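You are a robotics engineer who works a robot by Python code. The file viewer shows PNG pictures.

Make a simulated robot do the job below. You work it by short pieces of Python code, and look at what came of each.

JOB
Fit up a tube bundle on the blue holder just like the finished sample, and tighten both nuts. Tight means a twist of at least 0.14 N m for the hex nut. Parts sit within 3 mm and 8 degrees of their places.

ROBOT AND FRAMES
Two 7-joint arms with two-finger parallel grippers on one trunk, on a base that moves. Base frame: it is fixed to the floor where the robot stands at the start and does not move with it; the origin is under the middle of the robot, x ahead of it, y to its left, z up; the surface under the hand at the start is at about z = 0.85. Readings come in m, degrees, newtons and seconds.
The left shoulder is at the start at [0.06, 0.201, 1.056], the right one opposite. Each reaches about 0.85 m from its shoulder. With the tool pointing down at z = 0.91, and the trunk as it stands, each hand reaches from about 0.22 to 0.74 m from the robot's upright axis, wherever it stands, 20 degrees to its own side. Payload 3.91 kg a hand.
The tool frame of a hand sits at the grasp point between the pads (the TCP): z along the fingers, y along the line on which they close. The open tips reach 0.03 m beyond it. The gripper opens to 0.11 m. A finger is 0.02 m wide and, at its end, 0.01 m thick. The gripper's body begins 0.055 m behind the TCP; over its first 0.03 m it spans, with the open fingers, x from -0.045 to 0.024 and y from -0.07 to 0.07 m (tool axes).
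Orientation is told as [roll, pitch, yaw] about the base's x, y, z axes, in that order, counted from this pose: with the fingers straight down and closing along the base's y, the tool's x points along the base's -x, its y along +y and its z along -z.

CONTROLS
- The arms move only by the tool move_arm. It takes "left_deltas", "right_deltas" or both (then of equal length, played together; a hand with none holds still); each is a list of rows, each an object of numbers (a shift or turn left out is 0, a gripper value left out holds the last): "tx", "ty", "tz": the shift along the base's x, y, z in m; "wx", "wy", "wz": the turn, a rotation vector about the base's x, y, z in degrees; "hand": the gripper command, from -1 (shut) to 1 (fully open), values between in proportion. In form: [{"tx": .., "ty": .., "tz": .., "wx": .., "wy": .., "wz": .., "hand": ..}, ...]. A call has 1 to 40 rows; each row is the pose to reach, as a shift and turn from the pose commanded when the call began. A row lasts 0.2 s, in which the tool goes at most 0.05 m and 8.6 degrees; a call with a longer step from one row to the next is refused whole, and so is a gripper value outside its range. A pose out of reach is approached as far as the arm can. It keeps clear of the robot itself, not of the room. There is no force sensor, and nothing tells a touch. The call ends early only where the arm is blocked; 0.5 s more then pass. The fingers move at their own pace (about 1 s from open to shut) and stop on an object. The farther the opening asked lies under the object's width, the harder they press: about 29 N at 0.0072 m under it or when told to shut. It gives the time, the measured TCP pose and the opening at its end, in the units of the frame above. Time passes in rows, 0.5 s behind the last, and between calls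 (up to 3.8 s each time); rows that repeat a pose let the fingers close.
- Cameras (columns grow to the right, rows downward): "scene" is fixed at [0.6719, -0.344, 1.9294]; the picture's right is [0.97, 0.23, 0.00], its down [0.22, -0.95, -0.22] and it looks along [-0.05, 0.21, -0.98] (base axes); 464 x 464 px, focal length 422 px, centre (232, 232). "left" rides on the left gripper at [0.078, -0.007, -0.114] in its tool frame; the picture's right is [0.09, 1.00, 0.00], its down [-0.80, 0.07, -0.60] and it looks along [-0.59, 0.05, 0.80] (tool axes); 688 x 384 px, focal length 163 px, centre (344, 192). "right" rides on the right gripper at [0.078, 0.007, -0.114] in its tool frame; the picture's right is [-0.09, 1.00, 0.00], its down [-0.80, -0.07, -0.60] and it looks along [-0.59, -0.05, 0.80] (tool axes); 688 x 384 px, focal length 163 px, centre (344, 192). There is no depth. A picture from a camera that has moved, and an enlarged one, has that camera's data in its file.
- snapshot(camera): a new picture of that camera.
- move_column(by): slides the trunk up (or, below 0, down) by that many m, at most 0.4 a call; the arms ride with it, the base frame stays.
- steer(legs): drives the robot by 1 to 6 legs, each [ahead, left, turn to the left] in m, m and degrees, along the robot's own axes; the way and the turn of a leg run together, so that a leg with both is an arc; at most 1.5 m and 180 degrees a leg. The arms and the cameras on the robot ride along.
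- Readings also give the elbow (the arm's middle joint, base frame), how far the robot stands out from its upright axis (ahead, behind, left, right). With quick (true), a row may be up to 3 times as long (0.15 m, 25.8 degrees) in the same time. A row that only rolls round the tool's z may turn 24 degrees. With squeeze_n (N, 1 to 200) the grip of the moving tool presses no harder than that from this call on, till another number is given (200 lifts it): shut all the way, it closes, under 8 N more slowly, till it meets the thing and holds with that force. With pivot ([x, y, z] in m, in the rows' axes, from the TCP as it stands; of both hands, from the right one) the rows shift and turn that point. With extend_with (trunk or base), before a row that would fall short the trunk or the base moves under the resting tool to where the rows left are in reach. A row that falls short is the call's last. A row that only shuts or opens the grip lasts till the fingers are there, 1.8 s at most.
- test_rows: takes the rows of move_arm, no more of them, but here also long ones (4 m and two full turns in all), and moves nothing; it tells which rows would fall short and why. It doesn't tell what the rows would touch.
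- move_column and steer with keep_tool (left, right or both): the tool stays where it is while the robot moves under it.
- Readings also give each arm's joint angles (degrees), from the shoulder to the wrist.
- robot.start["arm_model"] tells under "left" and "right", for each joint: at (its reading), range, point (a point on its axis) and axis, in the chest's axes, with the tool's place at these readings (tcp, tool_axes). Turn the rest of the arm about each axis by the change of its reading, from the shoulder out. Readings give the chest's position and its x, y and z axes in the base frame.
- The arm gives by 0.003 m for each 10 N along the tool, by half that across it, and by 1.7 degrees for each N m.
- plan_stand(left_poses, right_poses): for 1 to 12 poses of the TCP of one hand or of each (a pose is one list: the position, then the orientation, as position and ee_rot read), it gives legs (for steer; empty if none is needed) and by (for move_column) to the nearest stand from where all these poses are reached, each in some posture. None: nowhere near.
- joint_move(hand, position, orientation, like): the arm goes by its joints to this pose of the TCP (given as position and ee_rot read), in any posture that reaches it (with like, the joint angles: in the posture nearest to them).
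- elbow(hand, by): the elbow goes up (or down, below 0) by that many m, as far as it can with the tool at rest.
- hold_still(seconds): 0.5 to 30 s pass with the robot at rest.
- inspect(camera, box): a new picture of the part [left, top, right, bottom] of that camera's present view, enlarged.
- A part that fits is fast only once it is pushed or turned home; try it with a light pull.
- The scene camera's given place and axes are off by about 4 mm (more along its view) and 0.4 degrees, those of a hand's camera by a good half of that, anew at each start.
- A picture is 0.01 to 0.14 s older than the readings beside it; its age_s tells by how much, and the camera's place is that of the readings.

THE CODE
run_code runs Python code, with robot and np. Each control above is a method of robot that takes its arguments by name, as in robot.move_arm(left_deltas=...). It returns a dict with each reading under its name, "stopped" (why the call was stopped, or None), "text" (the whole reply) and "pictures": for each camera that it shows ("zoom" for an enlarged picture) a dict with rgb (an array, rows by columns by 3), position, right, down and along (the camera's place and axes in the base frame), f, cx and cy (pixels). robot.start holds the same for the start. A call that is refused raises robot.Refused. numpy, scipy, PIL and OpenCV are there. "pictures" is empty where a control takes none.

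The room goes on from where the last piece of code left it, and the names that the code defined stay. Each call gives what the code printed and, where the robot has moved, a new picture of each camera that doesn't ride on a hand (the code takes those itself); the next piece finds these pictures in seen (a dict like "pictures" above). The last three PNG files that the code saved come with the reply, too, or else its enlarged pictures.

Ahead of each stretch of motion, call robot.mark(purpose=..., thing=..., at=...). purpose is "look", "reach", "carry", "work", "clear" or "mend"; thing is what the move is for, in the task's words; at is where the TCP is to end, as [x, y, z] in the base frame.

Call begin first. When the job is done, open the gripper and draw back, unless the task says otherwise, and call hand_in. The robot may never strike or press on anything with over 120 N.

Request:
begin()

```text
The code runs in /workdir/runs/start0.
t: 0.0
left_position: [0.4049, 0.1892, 1.2076]
left_ee_rot: [0.0, 0.2, 0.0]
left_grip_width: 0.1098
left_joint angles: [-20.0, 9.4, 1.8, 80.8, -19.0, 97.1, 20.6]
left_elbow: [0.1112, 0.299, 1.3759]
right_position: [0.4326, -0.1054, 1.2448]
right_ee_rot: [0.0, 0.1, -0.1]
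right_grip_width: 0.1101
right_joint angles: [-49.3, 23.0, -28.5, 64.5, -8.0, 102.6, 20.7]
right_elbow: [0.148, -0.2107, 1.3863]
trunk travel left (down, up): [-0.5, 0.09]
robot x, y, heading: [-0.0019, 0.0026, 0.3]
stands out: [0.481, 0.287, 0.371, 0.298]
chest position: [0.0012, 0.0001, 1.0547]
chest axes: [[1.0, 0.0, -0.0015], [0.0, 1.0, -0.0003], [0.0015, 0.0003, 1.0]]
at 0 s; pictures: scene
```

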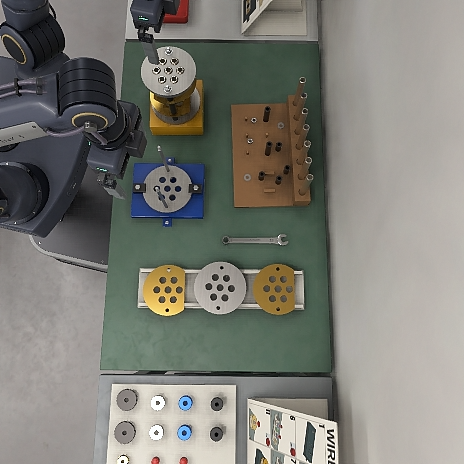

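```python
from PIL import Image
import json
print(robot.start.keys())
print(robot.start['text'])
print(robot.start['arm_model'])
for k,v in robot.start['pictures'].items():
    print(k,{a:b for a,b in v.items() if a!='rgb'})
def save(p,name,scale=1):
    im=Image.fromarray(np.asarray(p['rgb']).astype(np.uint8))
    if scale!=1: im=im.resize((int(im.width*scale),int(im.height*scale)),Image.LANCZOS)
    im.save(name)
Z={}
for n,b in dict(sample=[125,35,225,135],blue=[120,140,220,240],parts=[215,70,345,215]).items():
    r=robot.inspect(camera='scene',box=b)
    Z[n]=r['pictures']['zoom']
    print(Z[n]['rgb'].shape, {a:b for a,b in Z[n].items() if a!='rgb'})
    save(Z[n],n+'.png')
```

```text
dict_keys(['stopped', 'text', 't', 'left_position', 'left_ee_rot', 'left_grip_width', 'left_joint angles', 'left_elbow', 'right_position', 'right_ee_rot', 'right_grip_width', 'right_joint angles', 'right_elbow', 'trunk travel left (down, up)', 'robot x, y, heading', 'stands out', 'chest position', 'chest axes', 'pictures', 'arm_model'])
t: 0.0
left_position: [0.4049, 0.1892, 1.2076]
left_ee_rot: [0.0, 0.2, 0.0]
left_grip_width: 0.1098
left_joint angles: [-20.0, 9.4, 1.8, 80.8, -19.0, 97.1, 20.6]
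left_elbow: [0.1112, 0.299, 1.3759]
right_position: [0.4326, -0.1054, 1.2448]
right_ee_rot: [0.0, 0.1, -0.1]
right_grip_width: 0.1101
right_joint angles: [-49.3, 23.0, -28.5, 64.5, -8.0, 102.6, 20.7]
right_elbow: [0.148, -0.2107, 1.3863]
trunk travel left (down, up): [-0.5, 0.09]
robot x, y, heading: [-0.0019, 0.0026, 0.3]
stands out: [0.481, 0.287, 0.371, 0.298]
chest position: [0.0012, 0.0001, 1.0547]
chest axes: [[1.0, 0.0, -0.0015], [0.0, 1.0, -0.0003], [0.0015, 0.0003, 1.0]]
{'left': {'at': [-19.99, 9.43, 1.8, 80.78, -19.02, 97.08, 20.63], 'range': [[-129.0, 129.0], [-84.0, 118.0], [-147.0, 147.0], [2.0, 152.0], [-164.0, 164.0], [-115.0, 115.0], [-172.0, 172.0]], 'point': [[0.0586, 0.146, -0.1508], [0.0584, 0.2011, 0.0004], [0.0739, 0.23, 0.0963], [0.11, 0.2975, 0.3202], [0.2027, 0.2626, 0.3327], [0.3997, 0.1884, 0.3592], [0.3998, 0.1885, 0.2892]], 'axis': [[-0.0014, 0.3426, 0.9395], [0.3424, 0.8829, -0.3215], [-0.1526, -0.2854, -0.9462], [0.3714, 0.8707, -0.3225], [-0.9285, 0.3497, -0.125], [0.3524, 0.9359, 0.001], [-0.002, -0.0003, 1.0]], 'slides': [False, False, False, False, False, False, False], 'tcp': [0.4001, 0.1885, 0.1542], 'tool_axes': [[-1.0, 0.0, -0.002], [0.0, 1.0, 0.0003], [0.002, 0.0003, -1.0]]}, 'right': {'at': [-49.28, 22.96, -28.54, 64.51, -8.0, 102.6, 20.72], 'range': [[-129.0, 129.0], [-84.0, 118.0], [-147.0, 147.0], [2.0, 152.0], [-164.0, 164.0], [-115.0, 115.0], [-172.0, 172.0]], 'point': [[0.0586, -0.1465, -0.1509], [0.0584, -0.2017, 0.0003], [0.0841, -0.2056, 0.0983], [0.1439, -0.2147, 0.327], [0.235, -0.1802, 0.349], [0.4286, -0.107, 0.3957], [0.4287, -0.1069, 0.3257]], 'axis': [[0.0014, 0.3432, -0.9393], [-0.7583, 0.6127, 0.2227], [0.253, -0.0383, 0.9667], [-0.379, 0.9154, 0.1355], [0.9124, 0.3452, 0.2201], [-0.3538, 0.9353, -0.0002], [0.002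, 0.0005, -1.0]], 'slides': [False, False, False, False, False, False, False], 'tcp': [0.429, -0.1069, 0.1907], 'tool_axes': [[-1.0, 0.0001, -0.002], [0.0001, 1.0, 0.0005], [0.002, 0.0005, -1.0]]}}
scene {'position': array([ 0.6719, -0.344 ,  1.9294]), 'right': array([0.9731, 0.2304, 0.    ]), 'down': array([ 0.2247, -0.9491, -0.2209]), 'along': array([-0.0509,  0.2149, -0.9753]), 'f': 421.8, 'cx': 232.0, 'cy': 232.0, 'age_s': 0.033}
right {'position': array([ 0.3556, -0.0995,  1.3581]), 'right': array([8.88e-02, 9.96e-01, 6.00e-04]), 'down': array([ 0.8027, -0.0719,  0.5921]), 'along': array([ 0.5898, -0.0521, -0.8059]), 'f': 163.3, 'cx': 344.0, 'cy': 192.0, 'age_s': 0.042}
left {'position': array([0.3261, 0.183 , 1.3221]), 'right': array([-8.790e-02,  9.961e-01,  3.000e-04]), 'down': array([0.8023, 0.0706, 0.5928]), 'along': array([ 0.5904,  0.0523, -0.8054]), 'f': 163.3, 'cx': 344.0, 'cy': 192.0, 'age_s': 0.039}
(464, 464, 3) {'position': array([ 0.6719, -0.344 ,  1.9294]), 'right': array([0.9731, 0.2304, 0.    ]), 'down': array([ 0.2247, -0.9491, -0.2209]), 'along': array([-0.0509,  0.2149, -0.9753]), 'f': 1957.0, 'cx': 496.5, 'cy': 914.1, 'age_s': 0.033}
(464, 464, 3) {'position': array([ 0.6719, -0.344 ,  1.9294]), 'right': array([0.9731, 0.2304, 0.    ]), 'down': array([ 0.2247, -0.9491, -0.2209]), 'along': array([-0.0509,  0.2149, -0.9753]), 'f': 1957.0, 'cx': 519.7, 'cy': 426.9, 'age_s': 0.033}
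(464, 464, 3) {'position': array([ 0.6719, -0.344 ,  1.9294]), 'right': array([0.9731, 0.2304, 0.    ]), 'down': array([ 0.2247, -0.9491, -0.2209]), 'along': array([-0.0509,  0.2149, -0.9753]), 'f': 1349.7, 'cx': 78.4, 'cy': 518.4, 'age_s': 0.033}
at 0 s; pictures: sample.png, blue.png, parts.png
```

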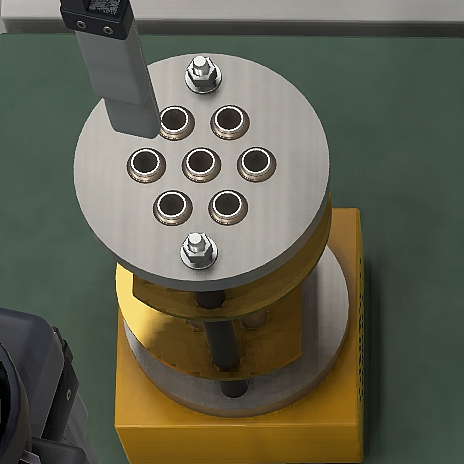

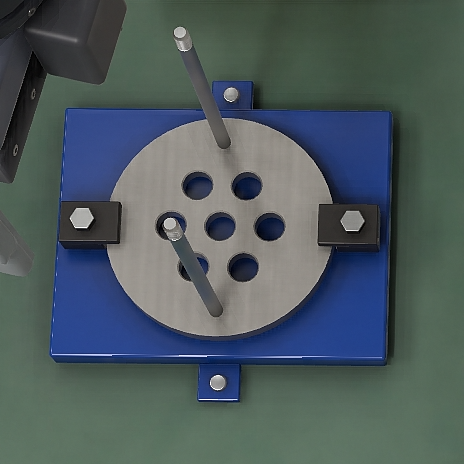

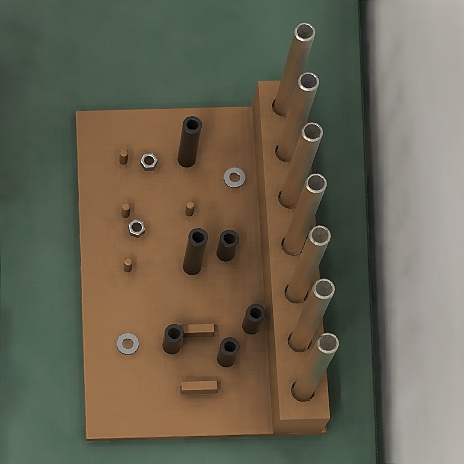

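```python
for n,b in dict(plates=[130,205,310,385]).items():
    r=robot.inspect(camera='scene',box=b)
    Z[n]=r['pictures']['zoom']
    save(Z[n],n+'.png',2)
L0=robot.snapshot(camera='left')['pictures']['left']
R0=robot.snapshot(camera='right')['pictures']['right']
save(L0,'L0.png',2);save(R0,'R0.png',2)
```

```text
at 0 s; pictures: plates.png, L0.png, R0.png
```

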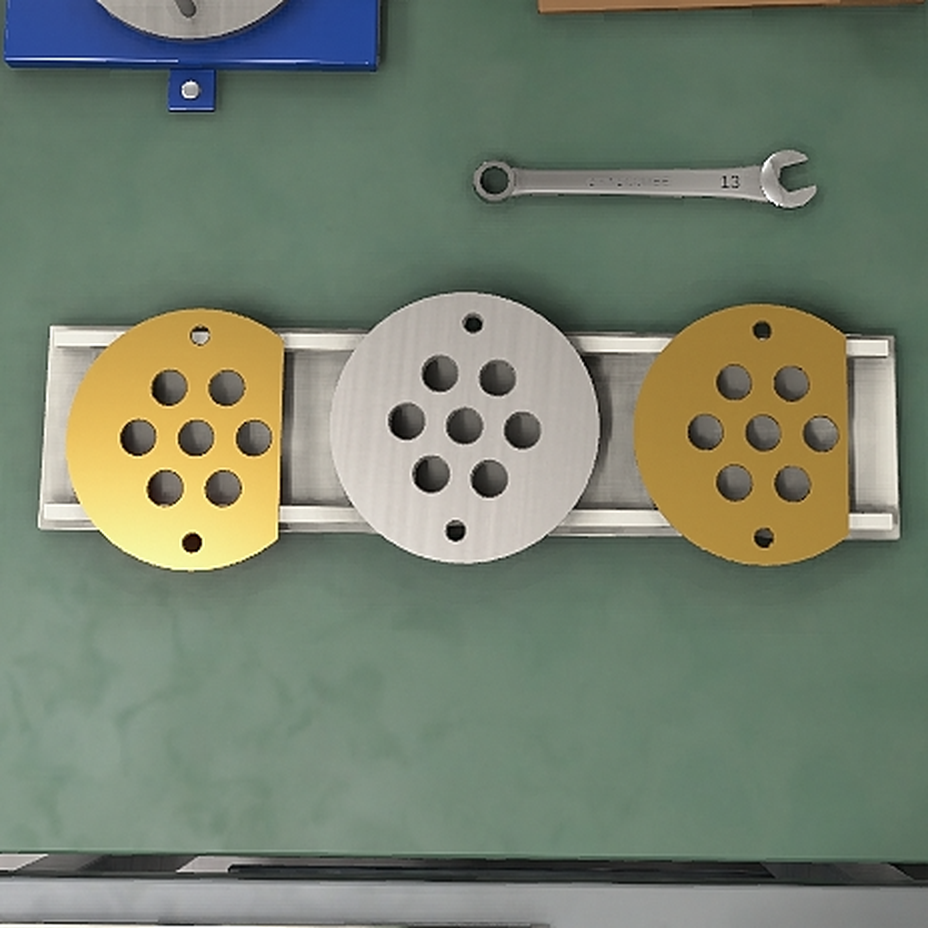

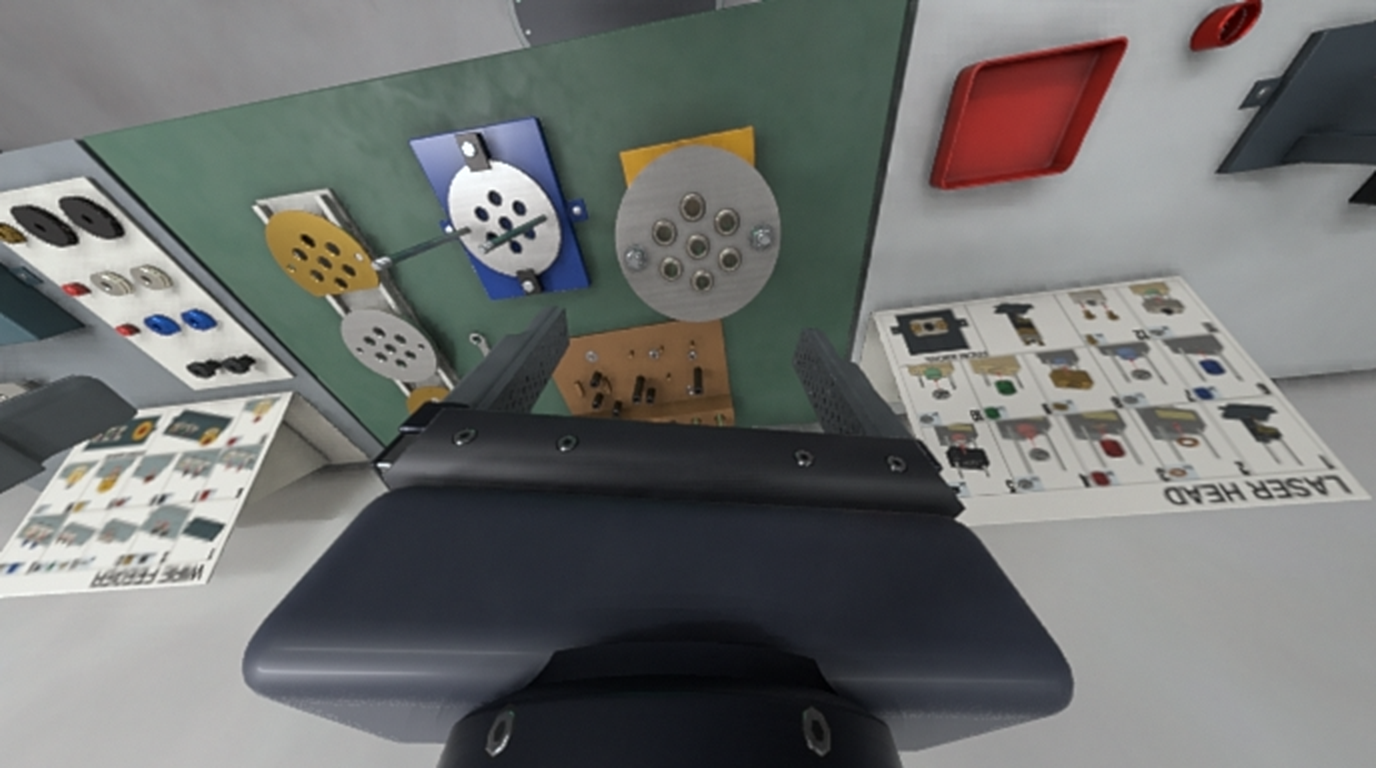

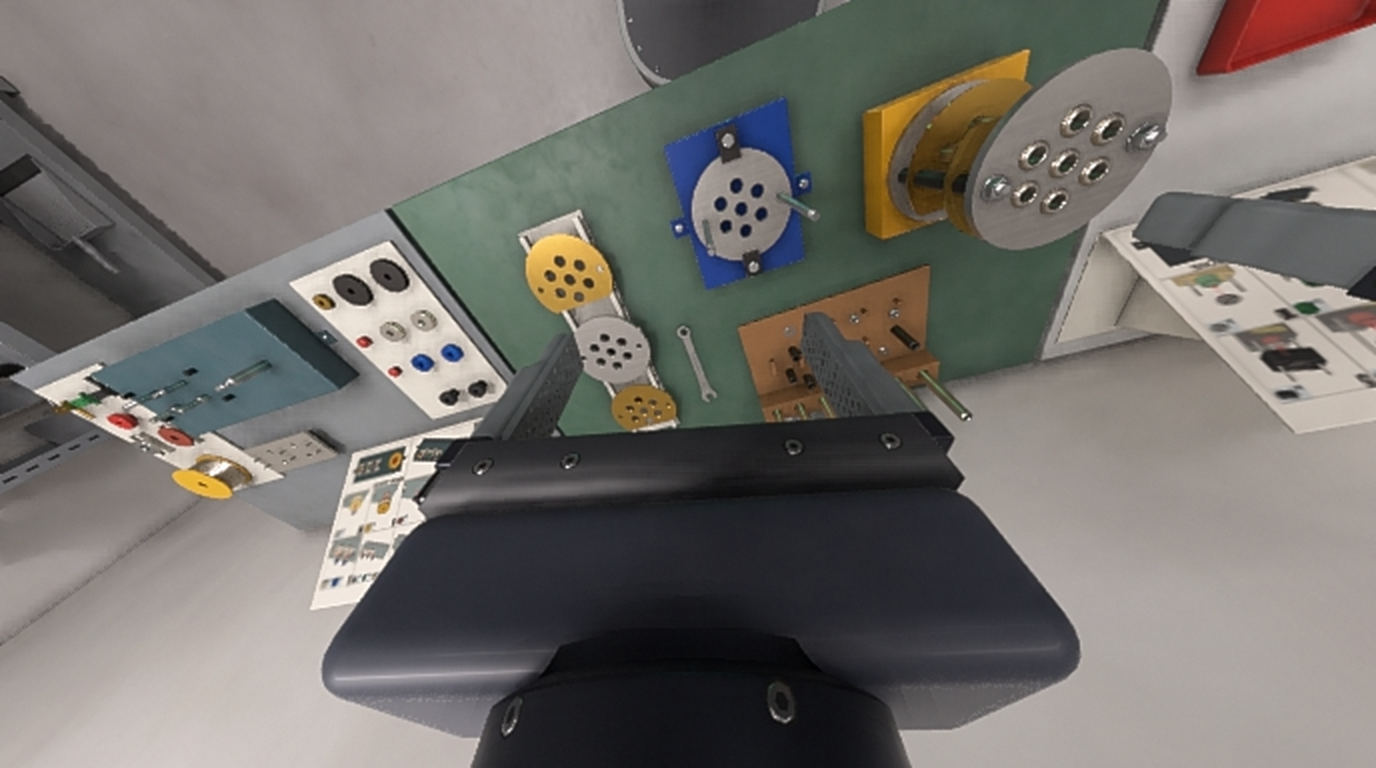

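```python
def zoom(cam,box,name=None,scale=1):
    p=robot.inspect(camera=cam,box=[float(b) for b in box])['pictures']['zoom']
    if name: save(p,name,scale)
    return p
Z['Rs']=zoom('right',[425,15,595,135],'a.png',2)
print(Z['Rs']['rgb'].shape,Z['Rs']['f'])
Z['Rs2']=zoom('right',[430,40,530,125],'b.png',2)
print(Z['Rs2']['rgb'].shape,Z['Rs2']['f'])
Z['Ss2']=zoom('scene',[135,65,210,140],'c.png',2)
```

```text
(384, 688, 3) 522.4
(384, 688, 3) 737.6
at 0 s; pictures: a.png, b.png, c.png
```

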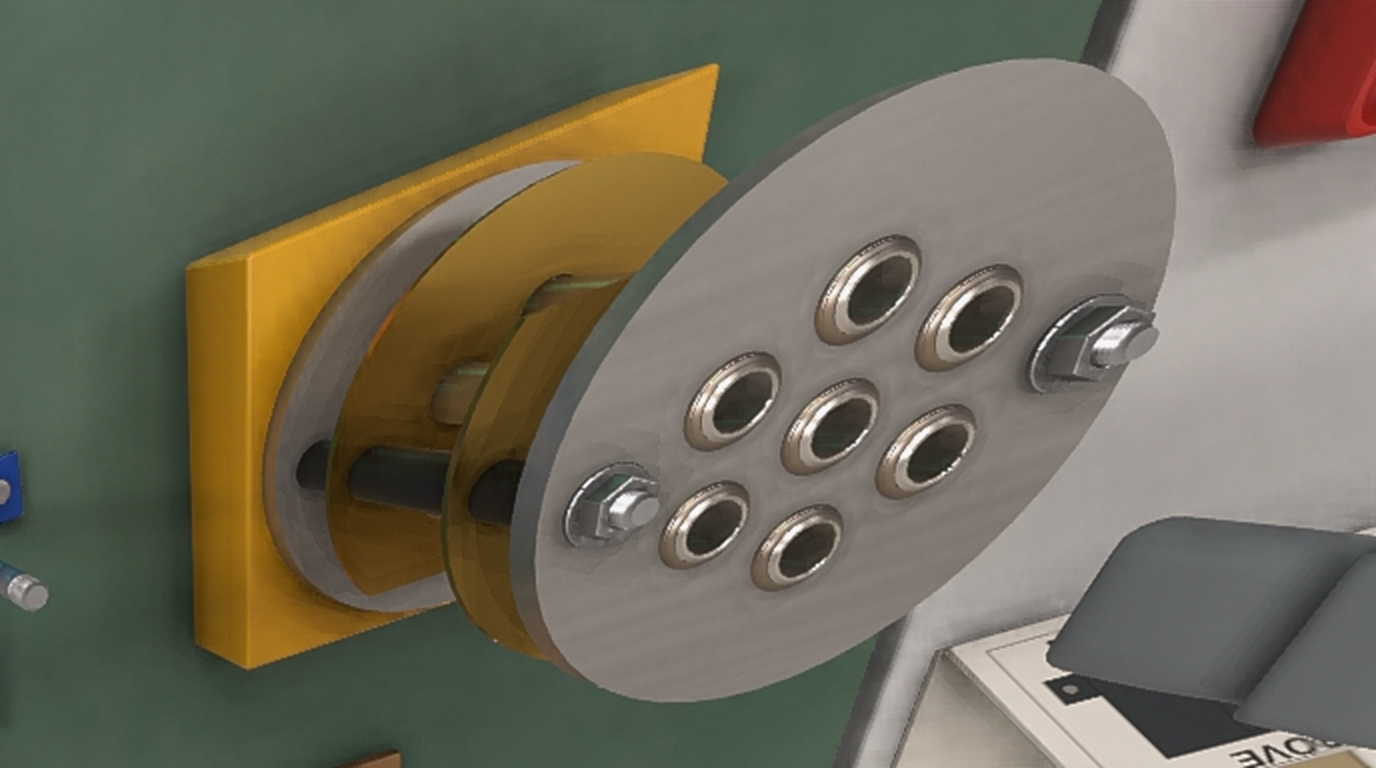

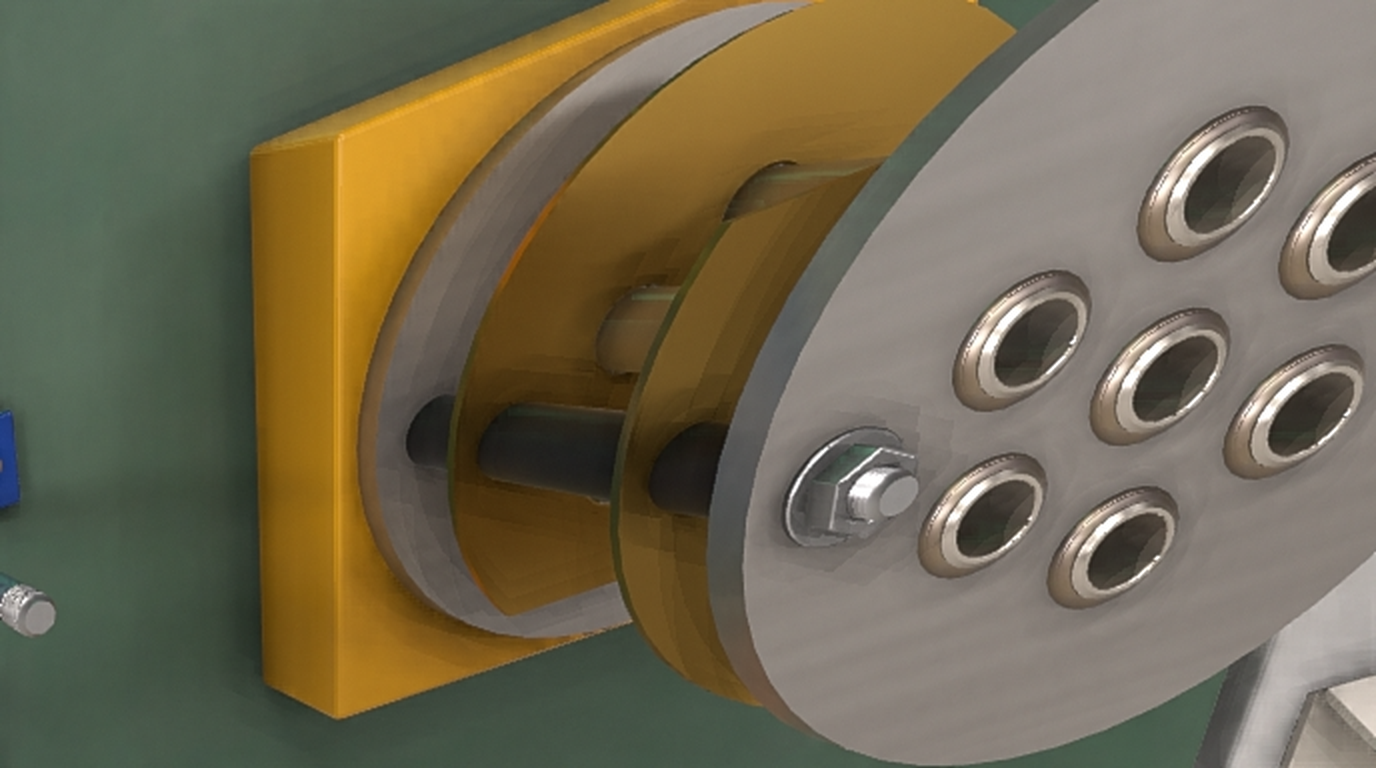

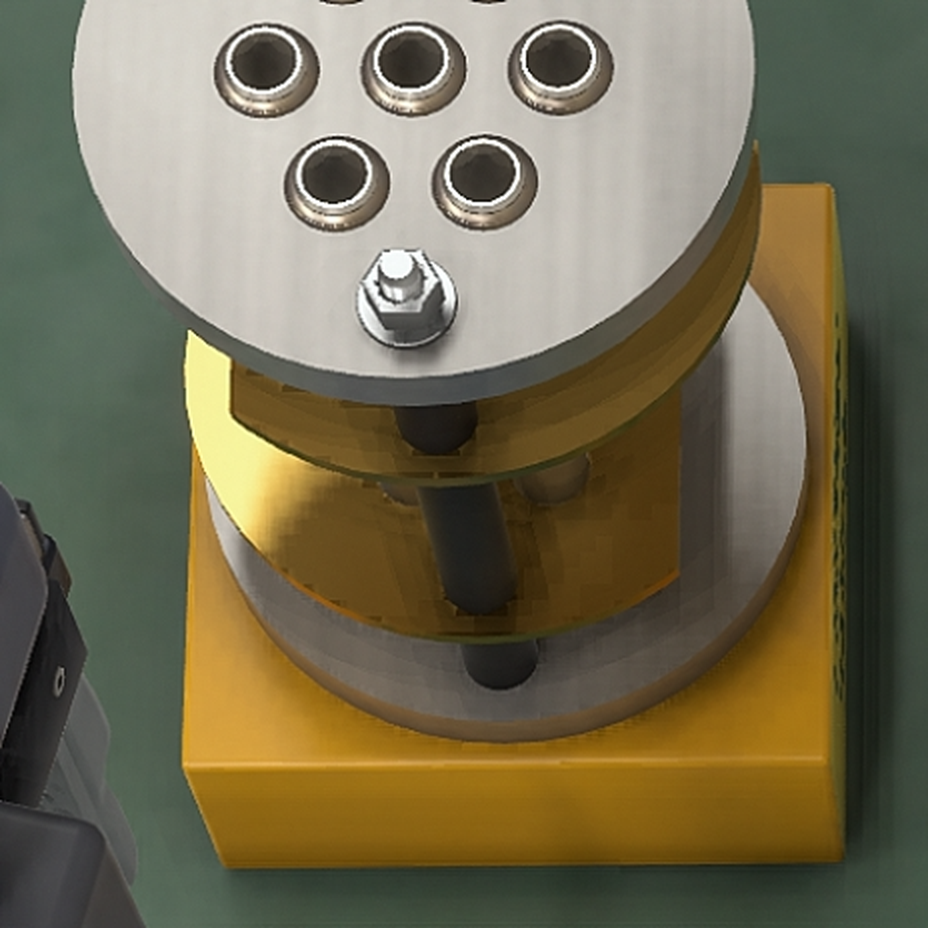

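```python
Z['Sp1']=zoom('scene',[235,98,295,158],'a.png',2)
Z['Sp2']=zoom('scene',[235,140,300,205],'b.png',2)
Z['Sp3']=zoom('scene',[265,70,335,140],'c.png',2)
```

```text
at 0 s; pictures: a.png, b.png, c.png
```

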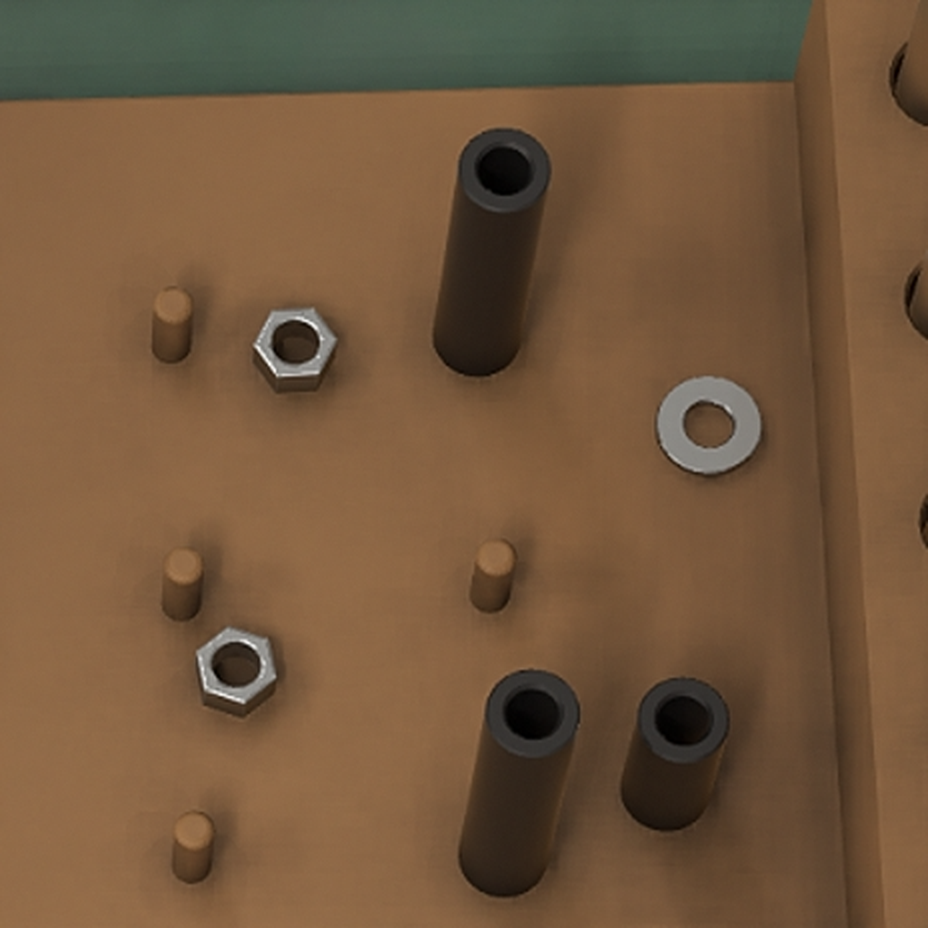

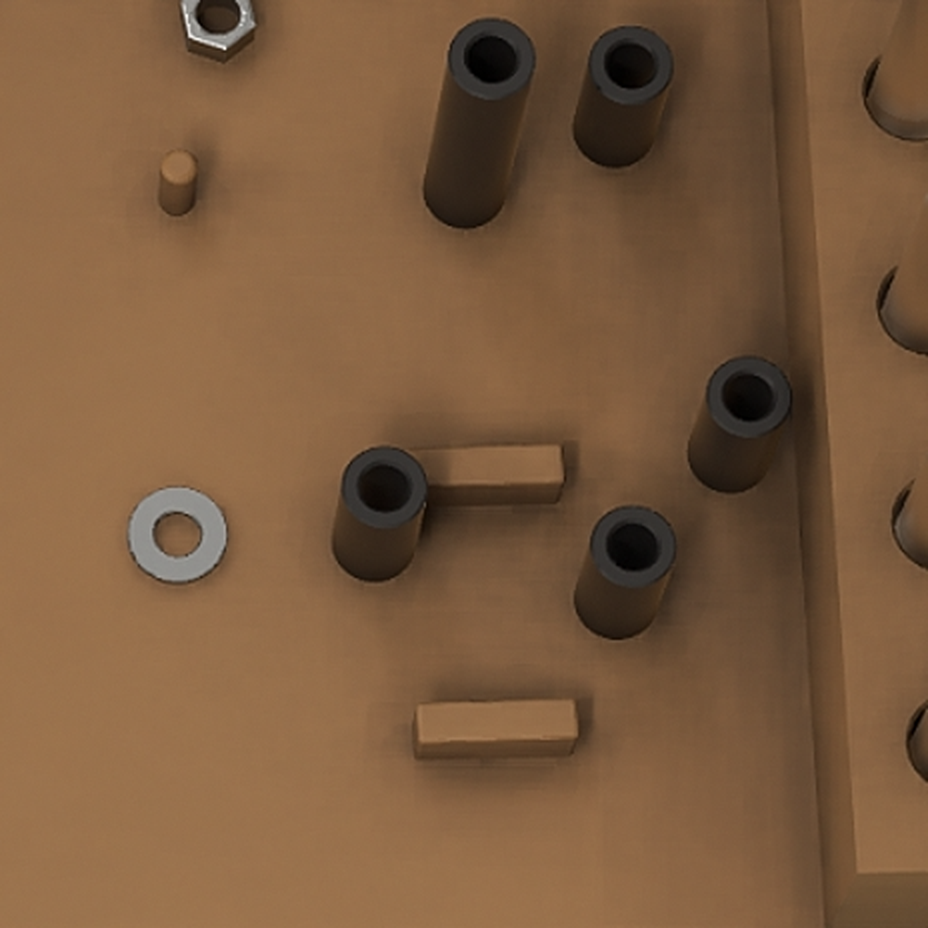

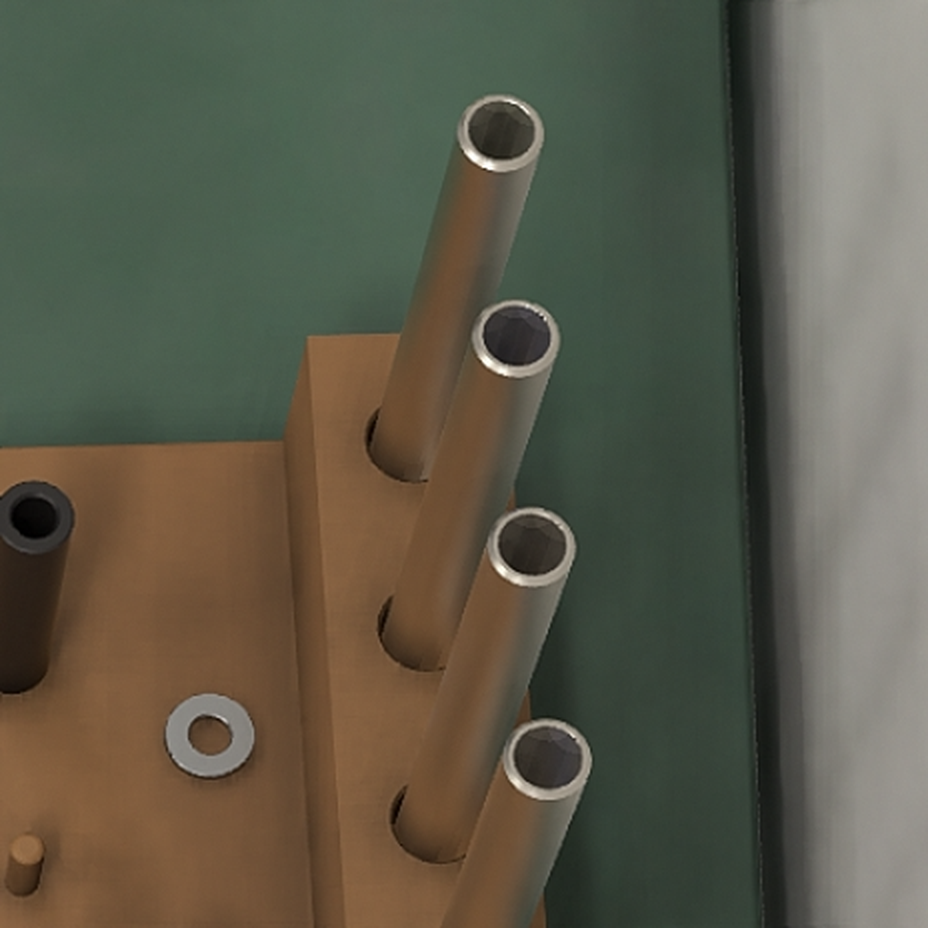

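```python
Z['Ls']=zoom('left',[300,65,400,165],'a.png',2)
Z['Ls2']=zoom('left',[310,95,370,140],'b.png',2)
Z['Ss3']=zoom('scene',[148,45,190,92],'c.png',2)
```

```text
at 0 s; pictures: a.png, b.png, c.png
```

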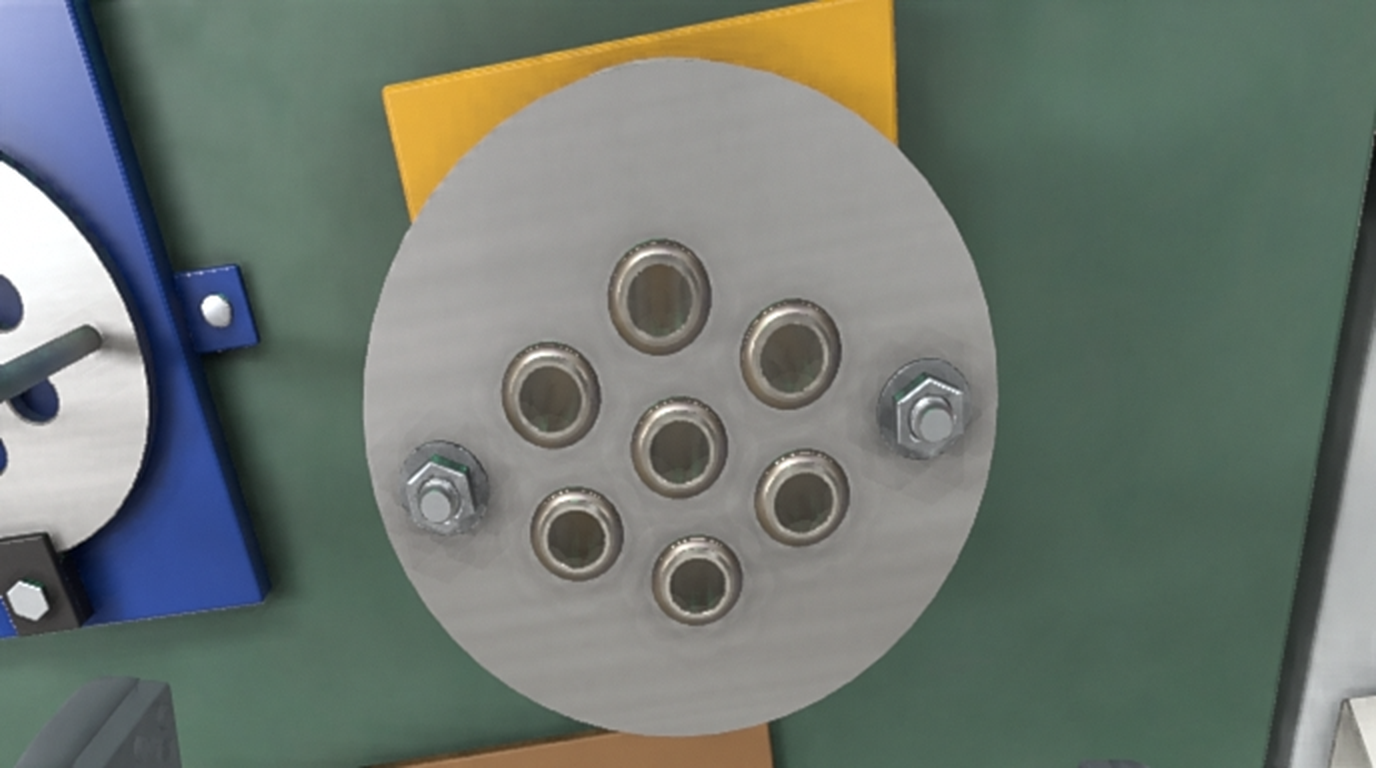

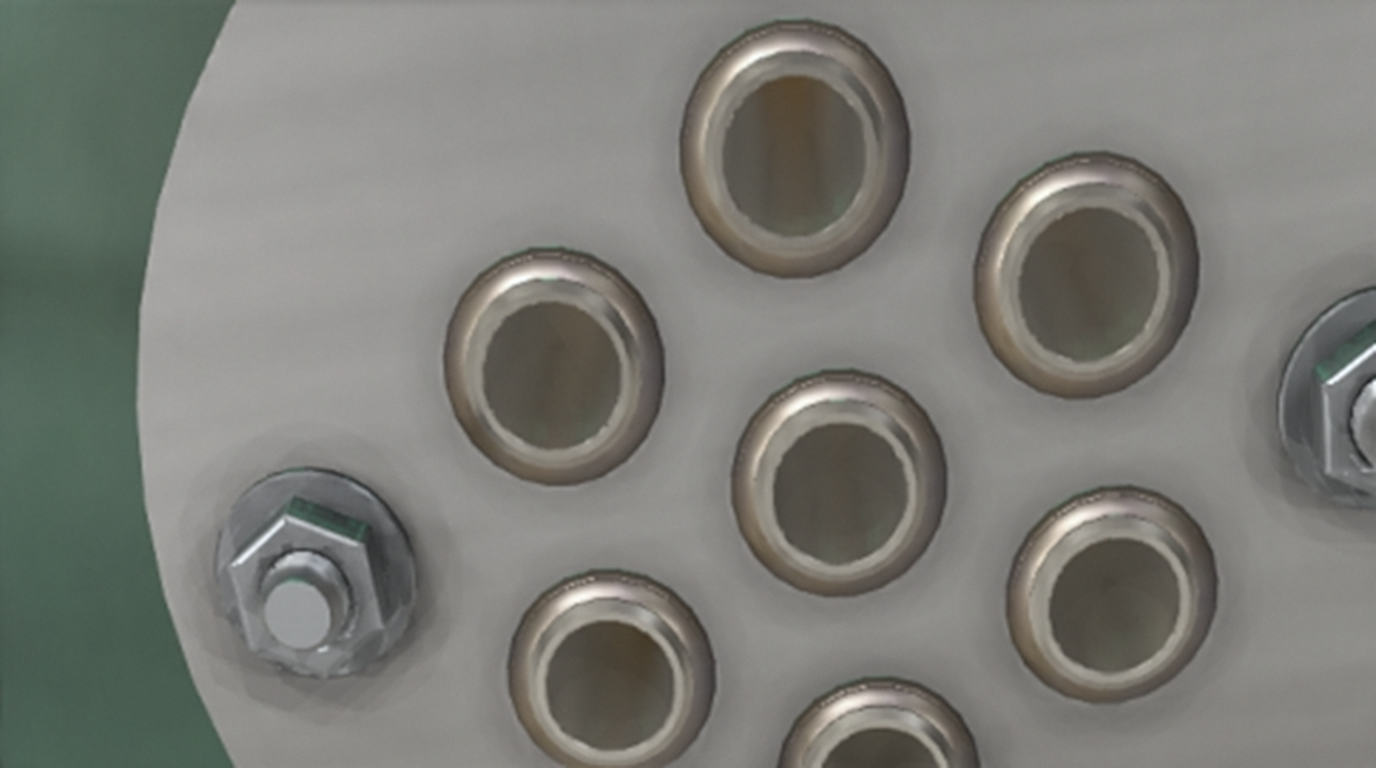

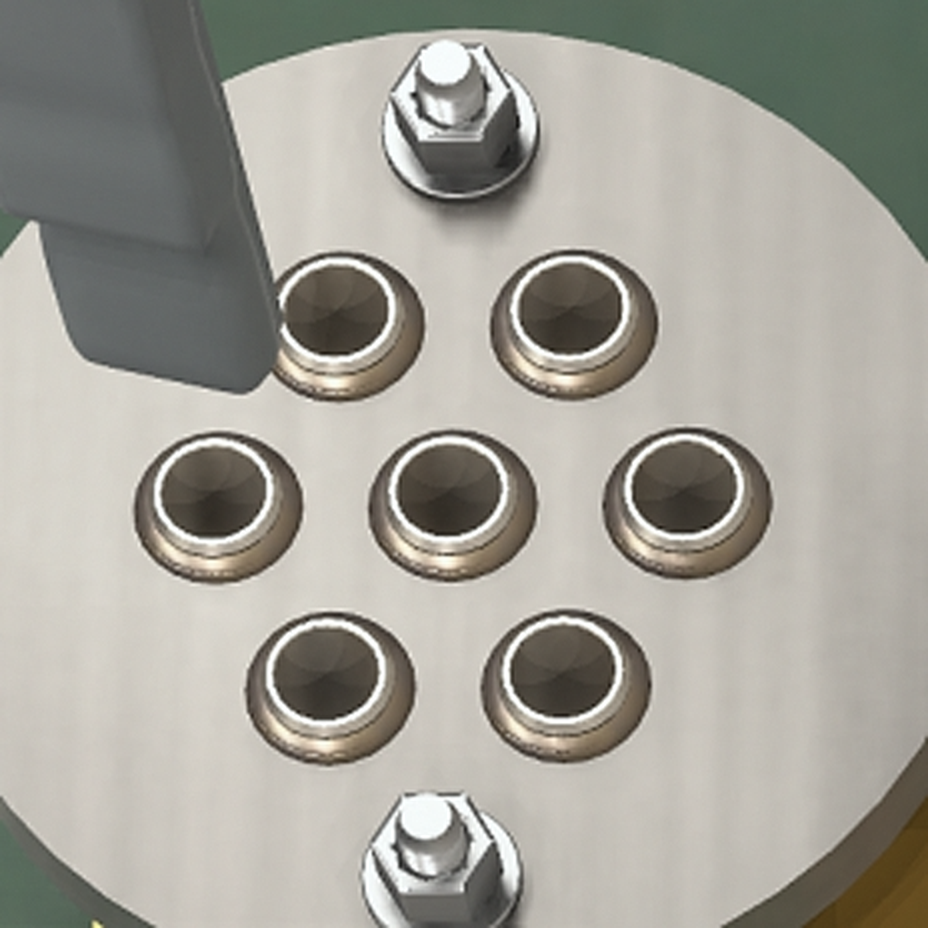

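```python
Z['Lb']=zoom('left',[180,55,300,155],'a.png',2)
Z['Rb']=zoom('right',[325,45,420,150],'b.png',2)
Z['Sb']=zoom('scene',[130,142,210,230],'c.png',2)
```

```text
at 0 s; pictures: a.png, b.png, c.png
```

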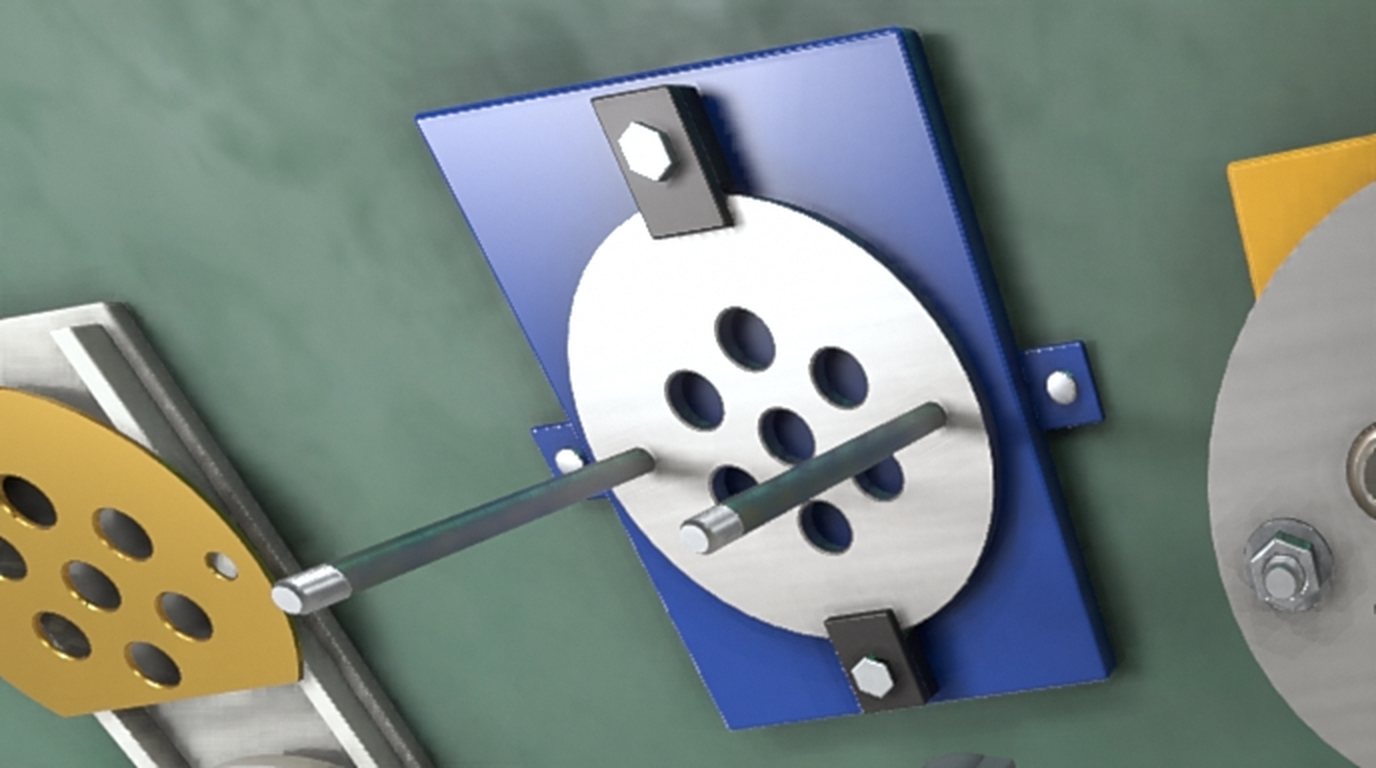

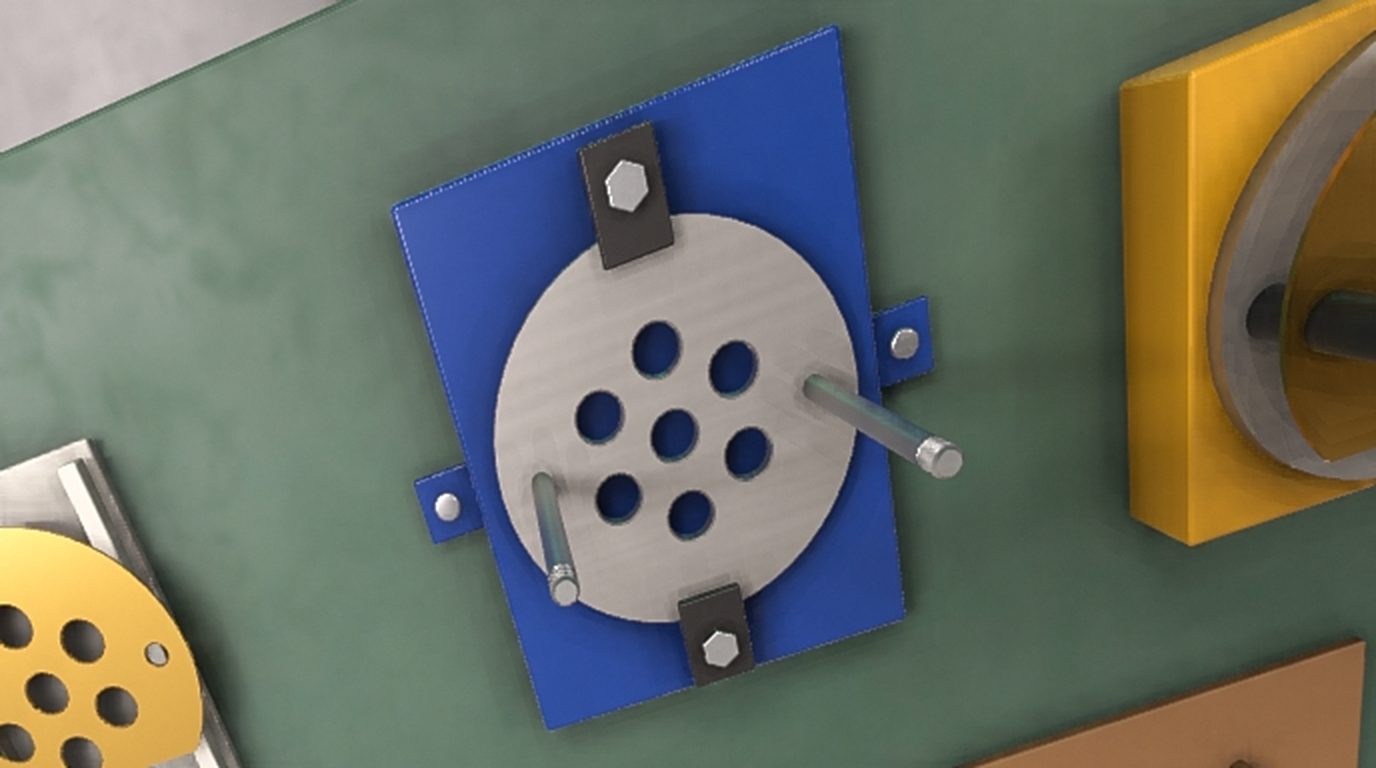

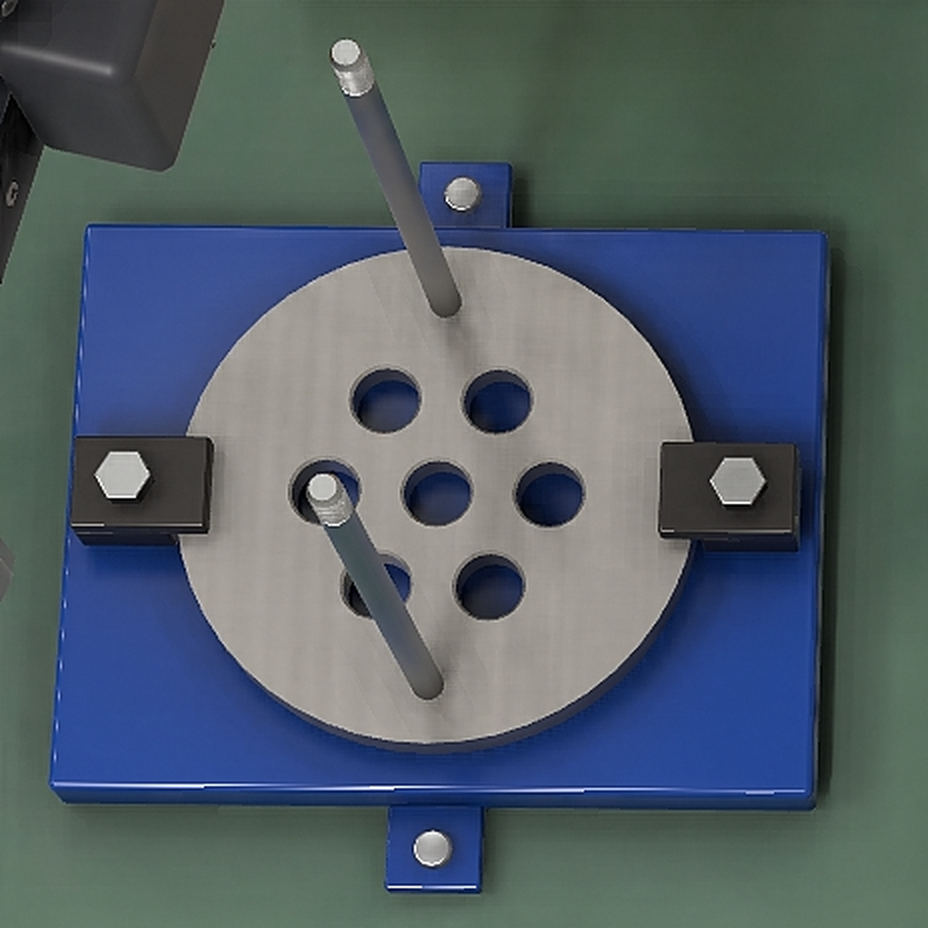

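```python
import cv2
from scipy.optimize import least_squares
from scipy.spatial.transform import Rotation as Rot
np.set_printoptions(precision=4,suppress=True,linewidth=160)
CORR={'scene':np.zeros(6),'left':np.zeros(6),'right':np.zeros(6)}
def tag(p,cam): p['cam']=cam; return p
for k in Z: Z[k]['cam']={'L':'left','R':'right'}.get(k[0],'scene')
L0['cam']='left';R0['cam']='right'
def zoom(cam,box,name=None,scale=2):
    p=robot.inspect(camera=cam,box=[float(b) for b in box])['pictures']['zoom']
    p['cam']=cam
    if name: save(p,name,scale)
    return p
def snap(cam,name=None,scale=2):
    p=robot.snapshot(camera=cam)['pictures'][cam]; p['cam']=cam
    if name: save(p,name,scale)
    return p
def campose(p,corr=None):
    c=(corr or CORR)[p['cam']]
    M=np.array([p['right'],p['down'],p['along']],float).T
    U,_,Vt=np.linalg.svd(M); M=U@Vt
    return np.array(p['position'])+M@c[:3], M@Rot.from_rotvec(c[3:6]).as_matrix()
def proj(p,X,corr=None):
    o,M=campose(p,corr); q=(np.asarray(X,float)-o)@M
    return np.stack([p['cx']+p['f']*q[...,0]/q[...,2],p['cy']+p['f']*q[...,1]/q[...,2]],-1)
def ray(p,uv,corr=None):
    o,M=campose(p,corr); uv=np.asarray(uv,float)
    d=np.stack([(uv[...,0]-p['cx'])/p['f'],(uv[...,1]-p['cy'])/p['f'],np.ones(uv.shape[:-1])],-1)@M.T
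    return o,d/np.linalg.norm(d,axis=-1,keepdims=True)
def onz(p,uv,z,corr=None):
    o,d=ray(p,uv,corr); return o+d*((z-o[2])/d[...,2])[...,None]
def tri(obs,corr=None):
    A=np.zeros((3,3));b=np.zeros(3);rs=[]
    for p,uv in obs:
        o,d=ray(p,uv,corr);P=np.eye(3)-np.outer(d,d);A+=P;b+=P@o;rs.append((o,P))
    X=np.linalg.solve(A,b)
    return X,[round(np.linalg.norm(P@(X-o))*1000,2) for o,P in rs]
OBS={}
def add(pt,key,u,v,s=2): OBS.setdefault(pt,[]).append((Z[key],np.array([u,v])/s))
for pt,l,r,s in [
 ('rodL',(695,540),(945,461),(346,52)),('rodR',(287,599),(565,591),(322,487)),
 ('boltN',(644,152),(627,186),(122,475)),('boltF',(869,678),(720,650),(737,481)),
 ('h0',(787,436),(674,435),(437,493)),('hN',(745,339),(656,349),None),('hF',(825,526),(690,515),(549,494)),
 ('hNL',(839,377),(734,368),(385,401)),('hNR',(695,400),(599,417),None),('hFL',None,(749,453),(498,402)),('hFR',None,(618,498),(489,587)),
 ('tabL',(1060,388),(905,344),(462,193)),('tabR',(567,462),(447,507),(432,848))]:
    for k,uv in (('Lb',l),('Rb',r),('Sb',s)):
        if uv: add(pt,k,*uv)
for pt,l,r,s in [('sL',(933,424),(1141,343),(444,63)),('sR',(435,504),(641,513),(425,817)),
  ('s0',(679,451),(836,425),(449,487)),('sN',(659,297),(875,289),(213,490)),('sF',(697,584),(802,547),(684,483))]:
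    for k,uv in (('Ls',l),('Rs',r),('Ss3',s)):
        if uv: add(pt,k,*uv)
for k,o in OBS.items(): print(k,*tri(o), tri([x for x in o if x[0]['cam']!='scene'])[0] if sum(x[0]['cam']!='scene' for x in o)>1 else '')
```

```text
rodL [0.4165 0.0116 1.0272] [np.float64(1.07), np.float64(2.14), np.float64(1.57)] [0.4175 0.0118 1.026 ]
rodR [ 0.4383 -0.0851  1.028 ] [np.float64(1.35), np.float64(2.75), np.float64(1.87)] [ 0.4391 -0.0845  1.0278]
boltN [ 0.3535 -0.0533  0.8876] [np.float64(1.52), np.float64(3.39), np.float64(2.26)] [ 0.3544 -0.0527  0.8872]
boltF [ 0.501  -0.0203  0.8898] [np.float64(1.48), np.float64(2.86), np.float64(2.1)] [ 0.502  -0.0196  0.8891]
h0 [ 0.4272 -0.0366  0.8764] [np.float64(1.53), np.float64(3.08), np.float64(2.07)] [ 0.4281 -0.036   0.8758]
hN [ 0.4009 -0.0423  0.8758] [np.float64(2.15), np.float64(2.15)] [ 0.4009 -0.0423  0.8758]
hF [ 0.4543 -0.0305  0.8767] [np.float64(1.53), np.float64(3.0), np.float64(2.05)] [ 0.4553 -0.0299  0.8759]
hNL [ 0.4082 -0.0161  0.8763] [np.float64(1.43), np.float64(3.1), np.float64(2.22)] [ 0.4091 -0.0153  0.8761]
hNR [ 0.4199 -0.0627  0.876 ] [np.float64(2.22), np.float64(2.22)] [ 0.4199 -0.0627  0.876 ]
hFL [ 0.4364 -0.012   0.8846] [np.float64(1.88), np.float64(1.88)] 
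hFR [ 0.4468 -0.0587  0.8841] [np.float64(1.94), np.float64(1.94)] 
tabL [0.4082 0.048  0.859 ] [np.float64(1.48), np.float64(2.99), np.float64(2.16)] [0.4092 0.0487 0.8578]
tabR [ 0.4463 -0.1212  0.8596] [np.float64(1.95), np.float64(3.56), np.float64(2.02)] [ 0.447  -0.1204  0.8597]
sL [0.3801 0.2438 1.0607] [np.float64(1.31), np.float64(2.05), np.float64(1.71)] [0.381  0.2455 1.059 ]
sR [0.4044 0.1468 1.0606] [np.float64(1.41), np.float64(2.59), np.float64(1.72)] [0.4055 0.1477 1.0591]
s0 [0.392  0.1957 1.049 ] [np.float64(0.91), np.float64(1.83), np.float64(1.46)] [0.393  0.1968 1.0471]
sN [0.3648 0.189  1.0489] [np.float64(1.21), np.float64(2.34), np.float64(1.47)] [0.3656 0.1899 1.0474]
sF [0.4191 0.2025 1.0492] [np.float64(0.94), np.float64(1.75), np.float64(1.45)] [0.4203 0.2037 1.047 ]
at 0 s; pictures: none, as the robot has not moved
```

```python
Z['Rp']=zoom('right',[240,95,370,225],'a.png',2)
Z['Lp']=zoom('left',[115,85,255,215],'b.png',2)
Z['Rf']=zoom('right',[540,80,688,160],'c.png',2)
```

```text
at 0 s; pictures: a.png, b.png, c.png
```

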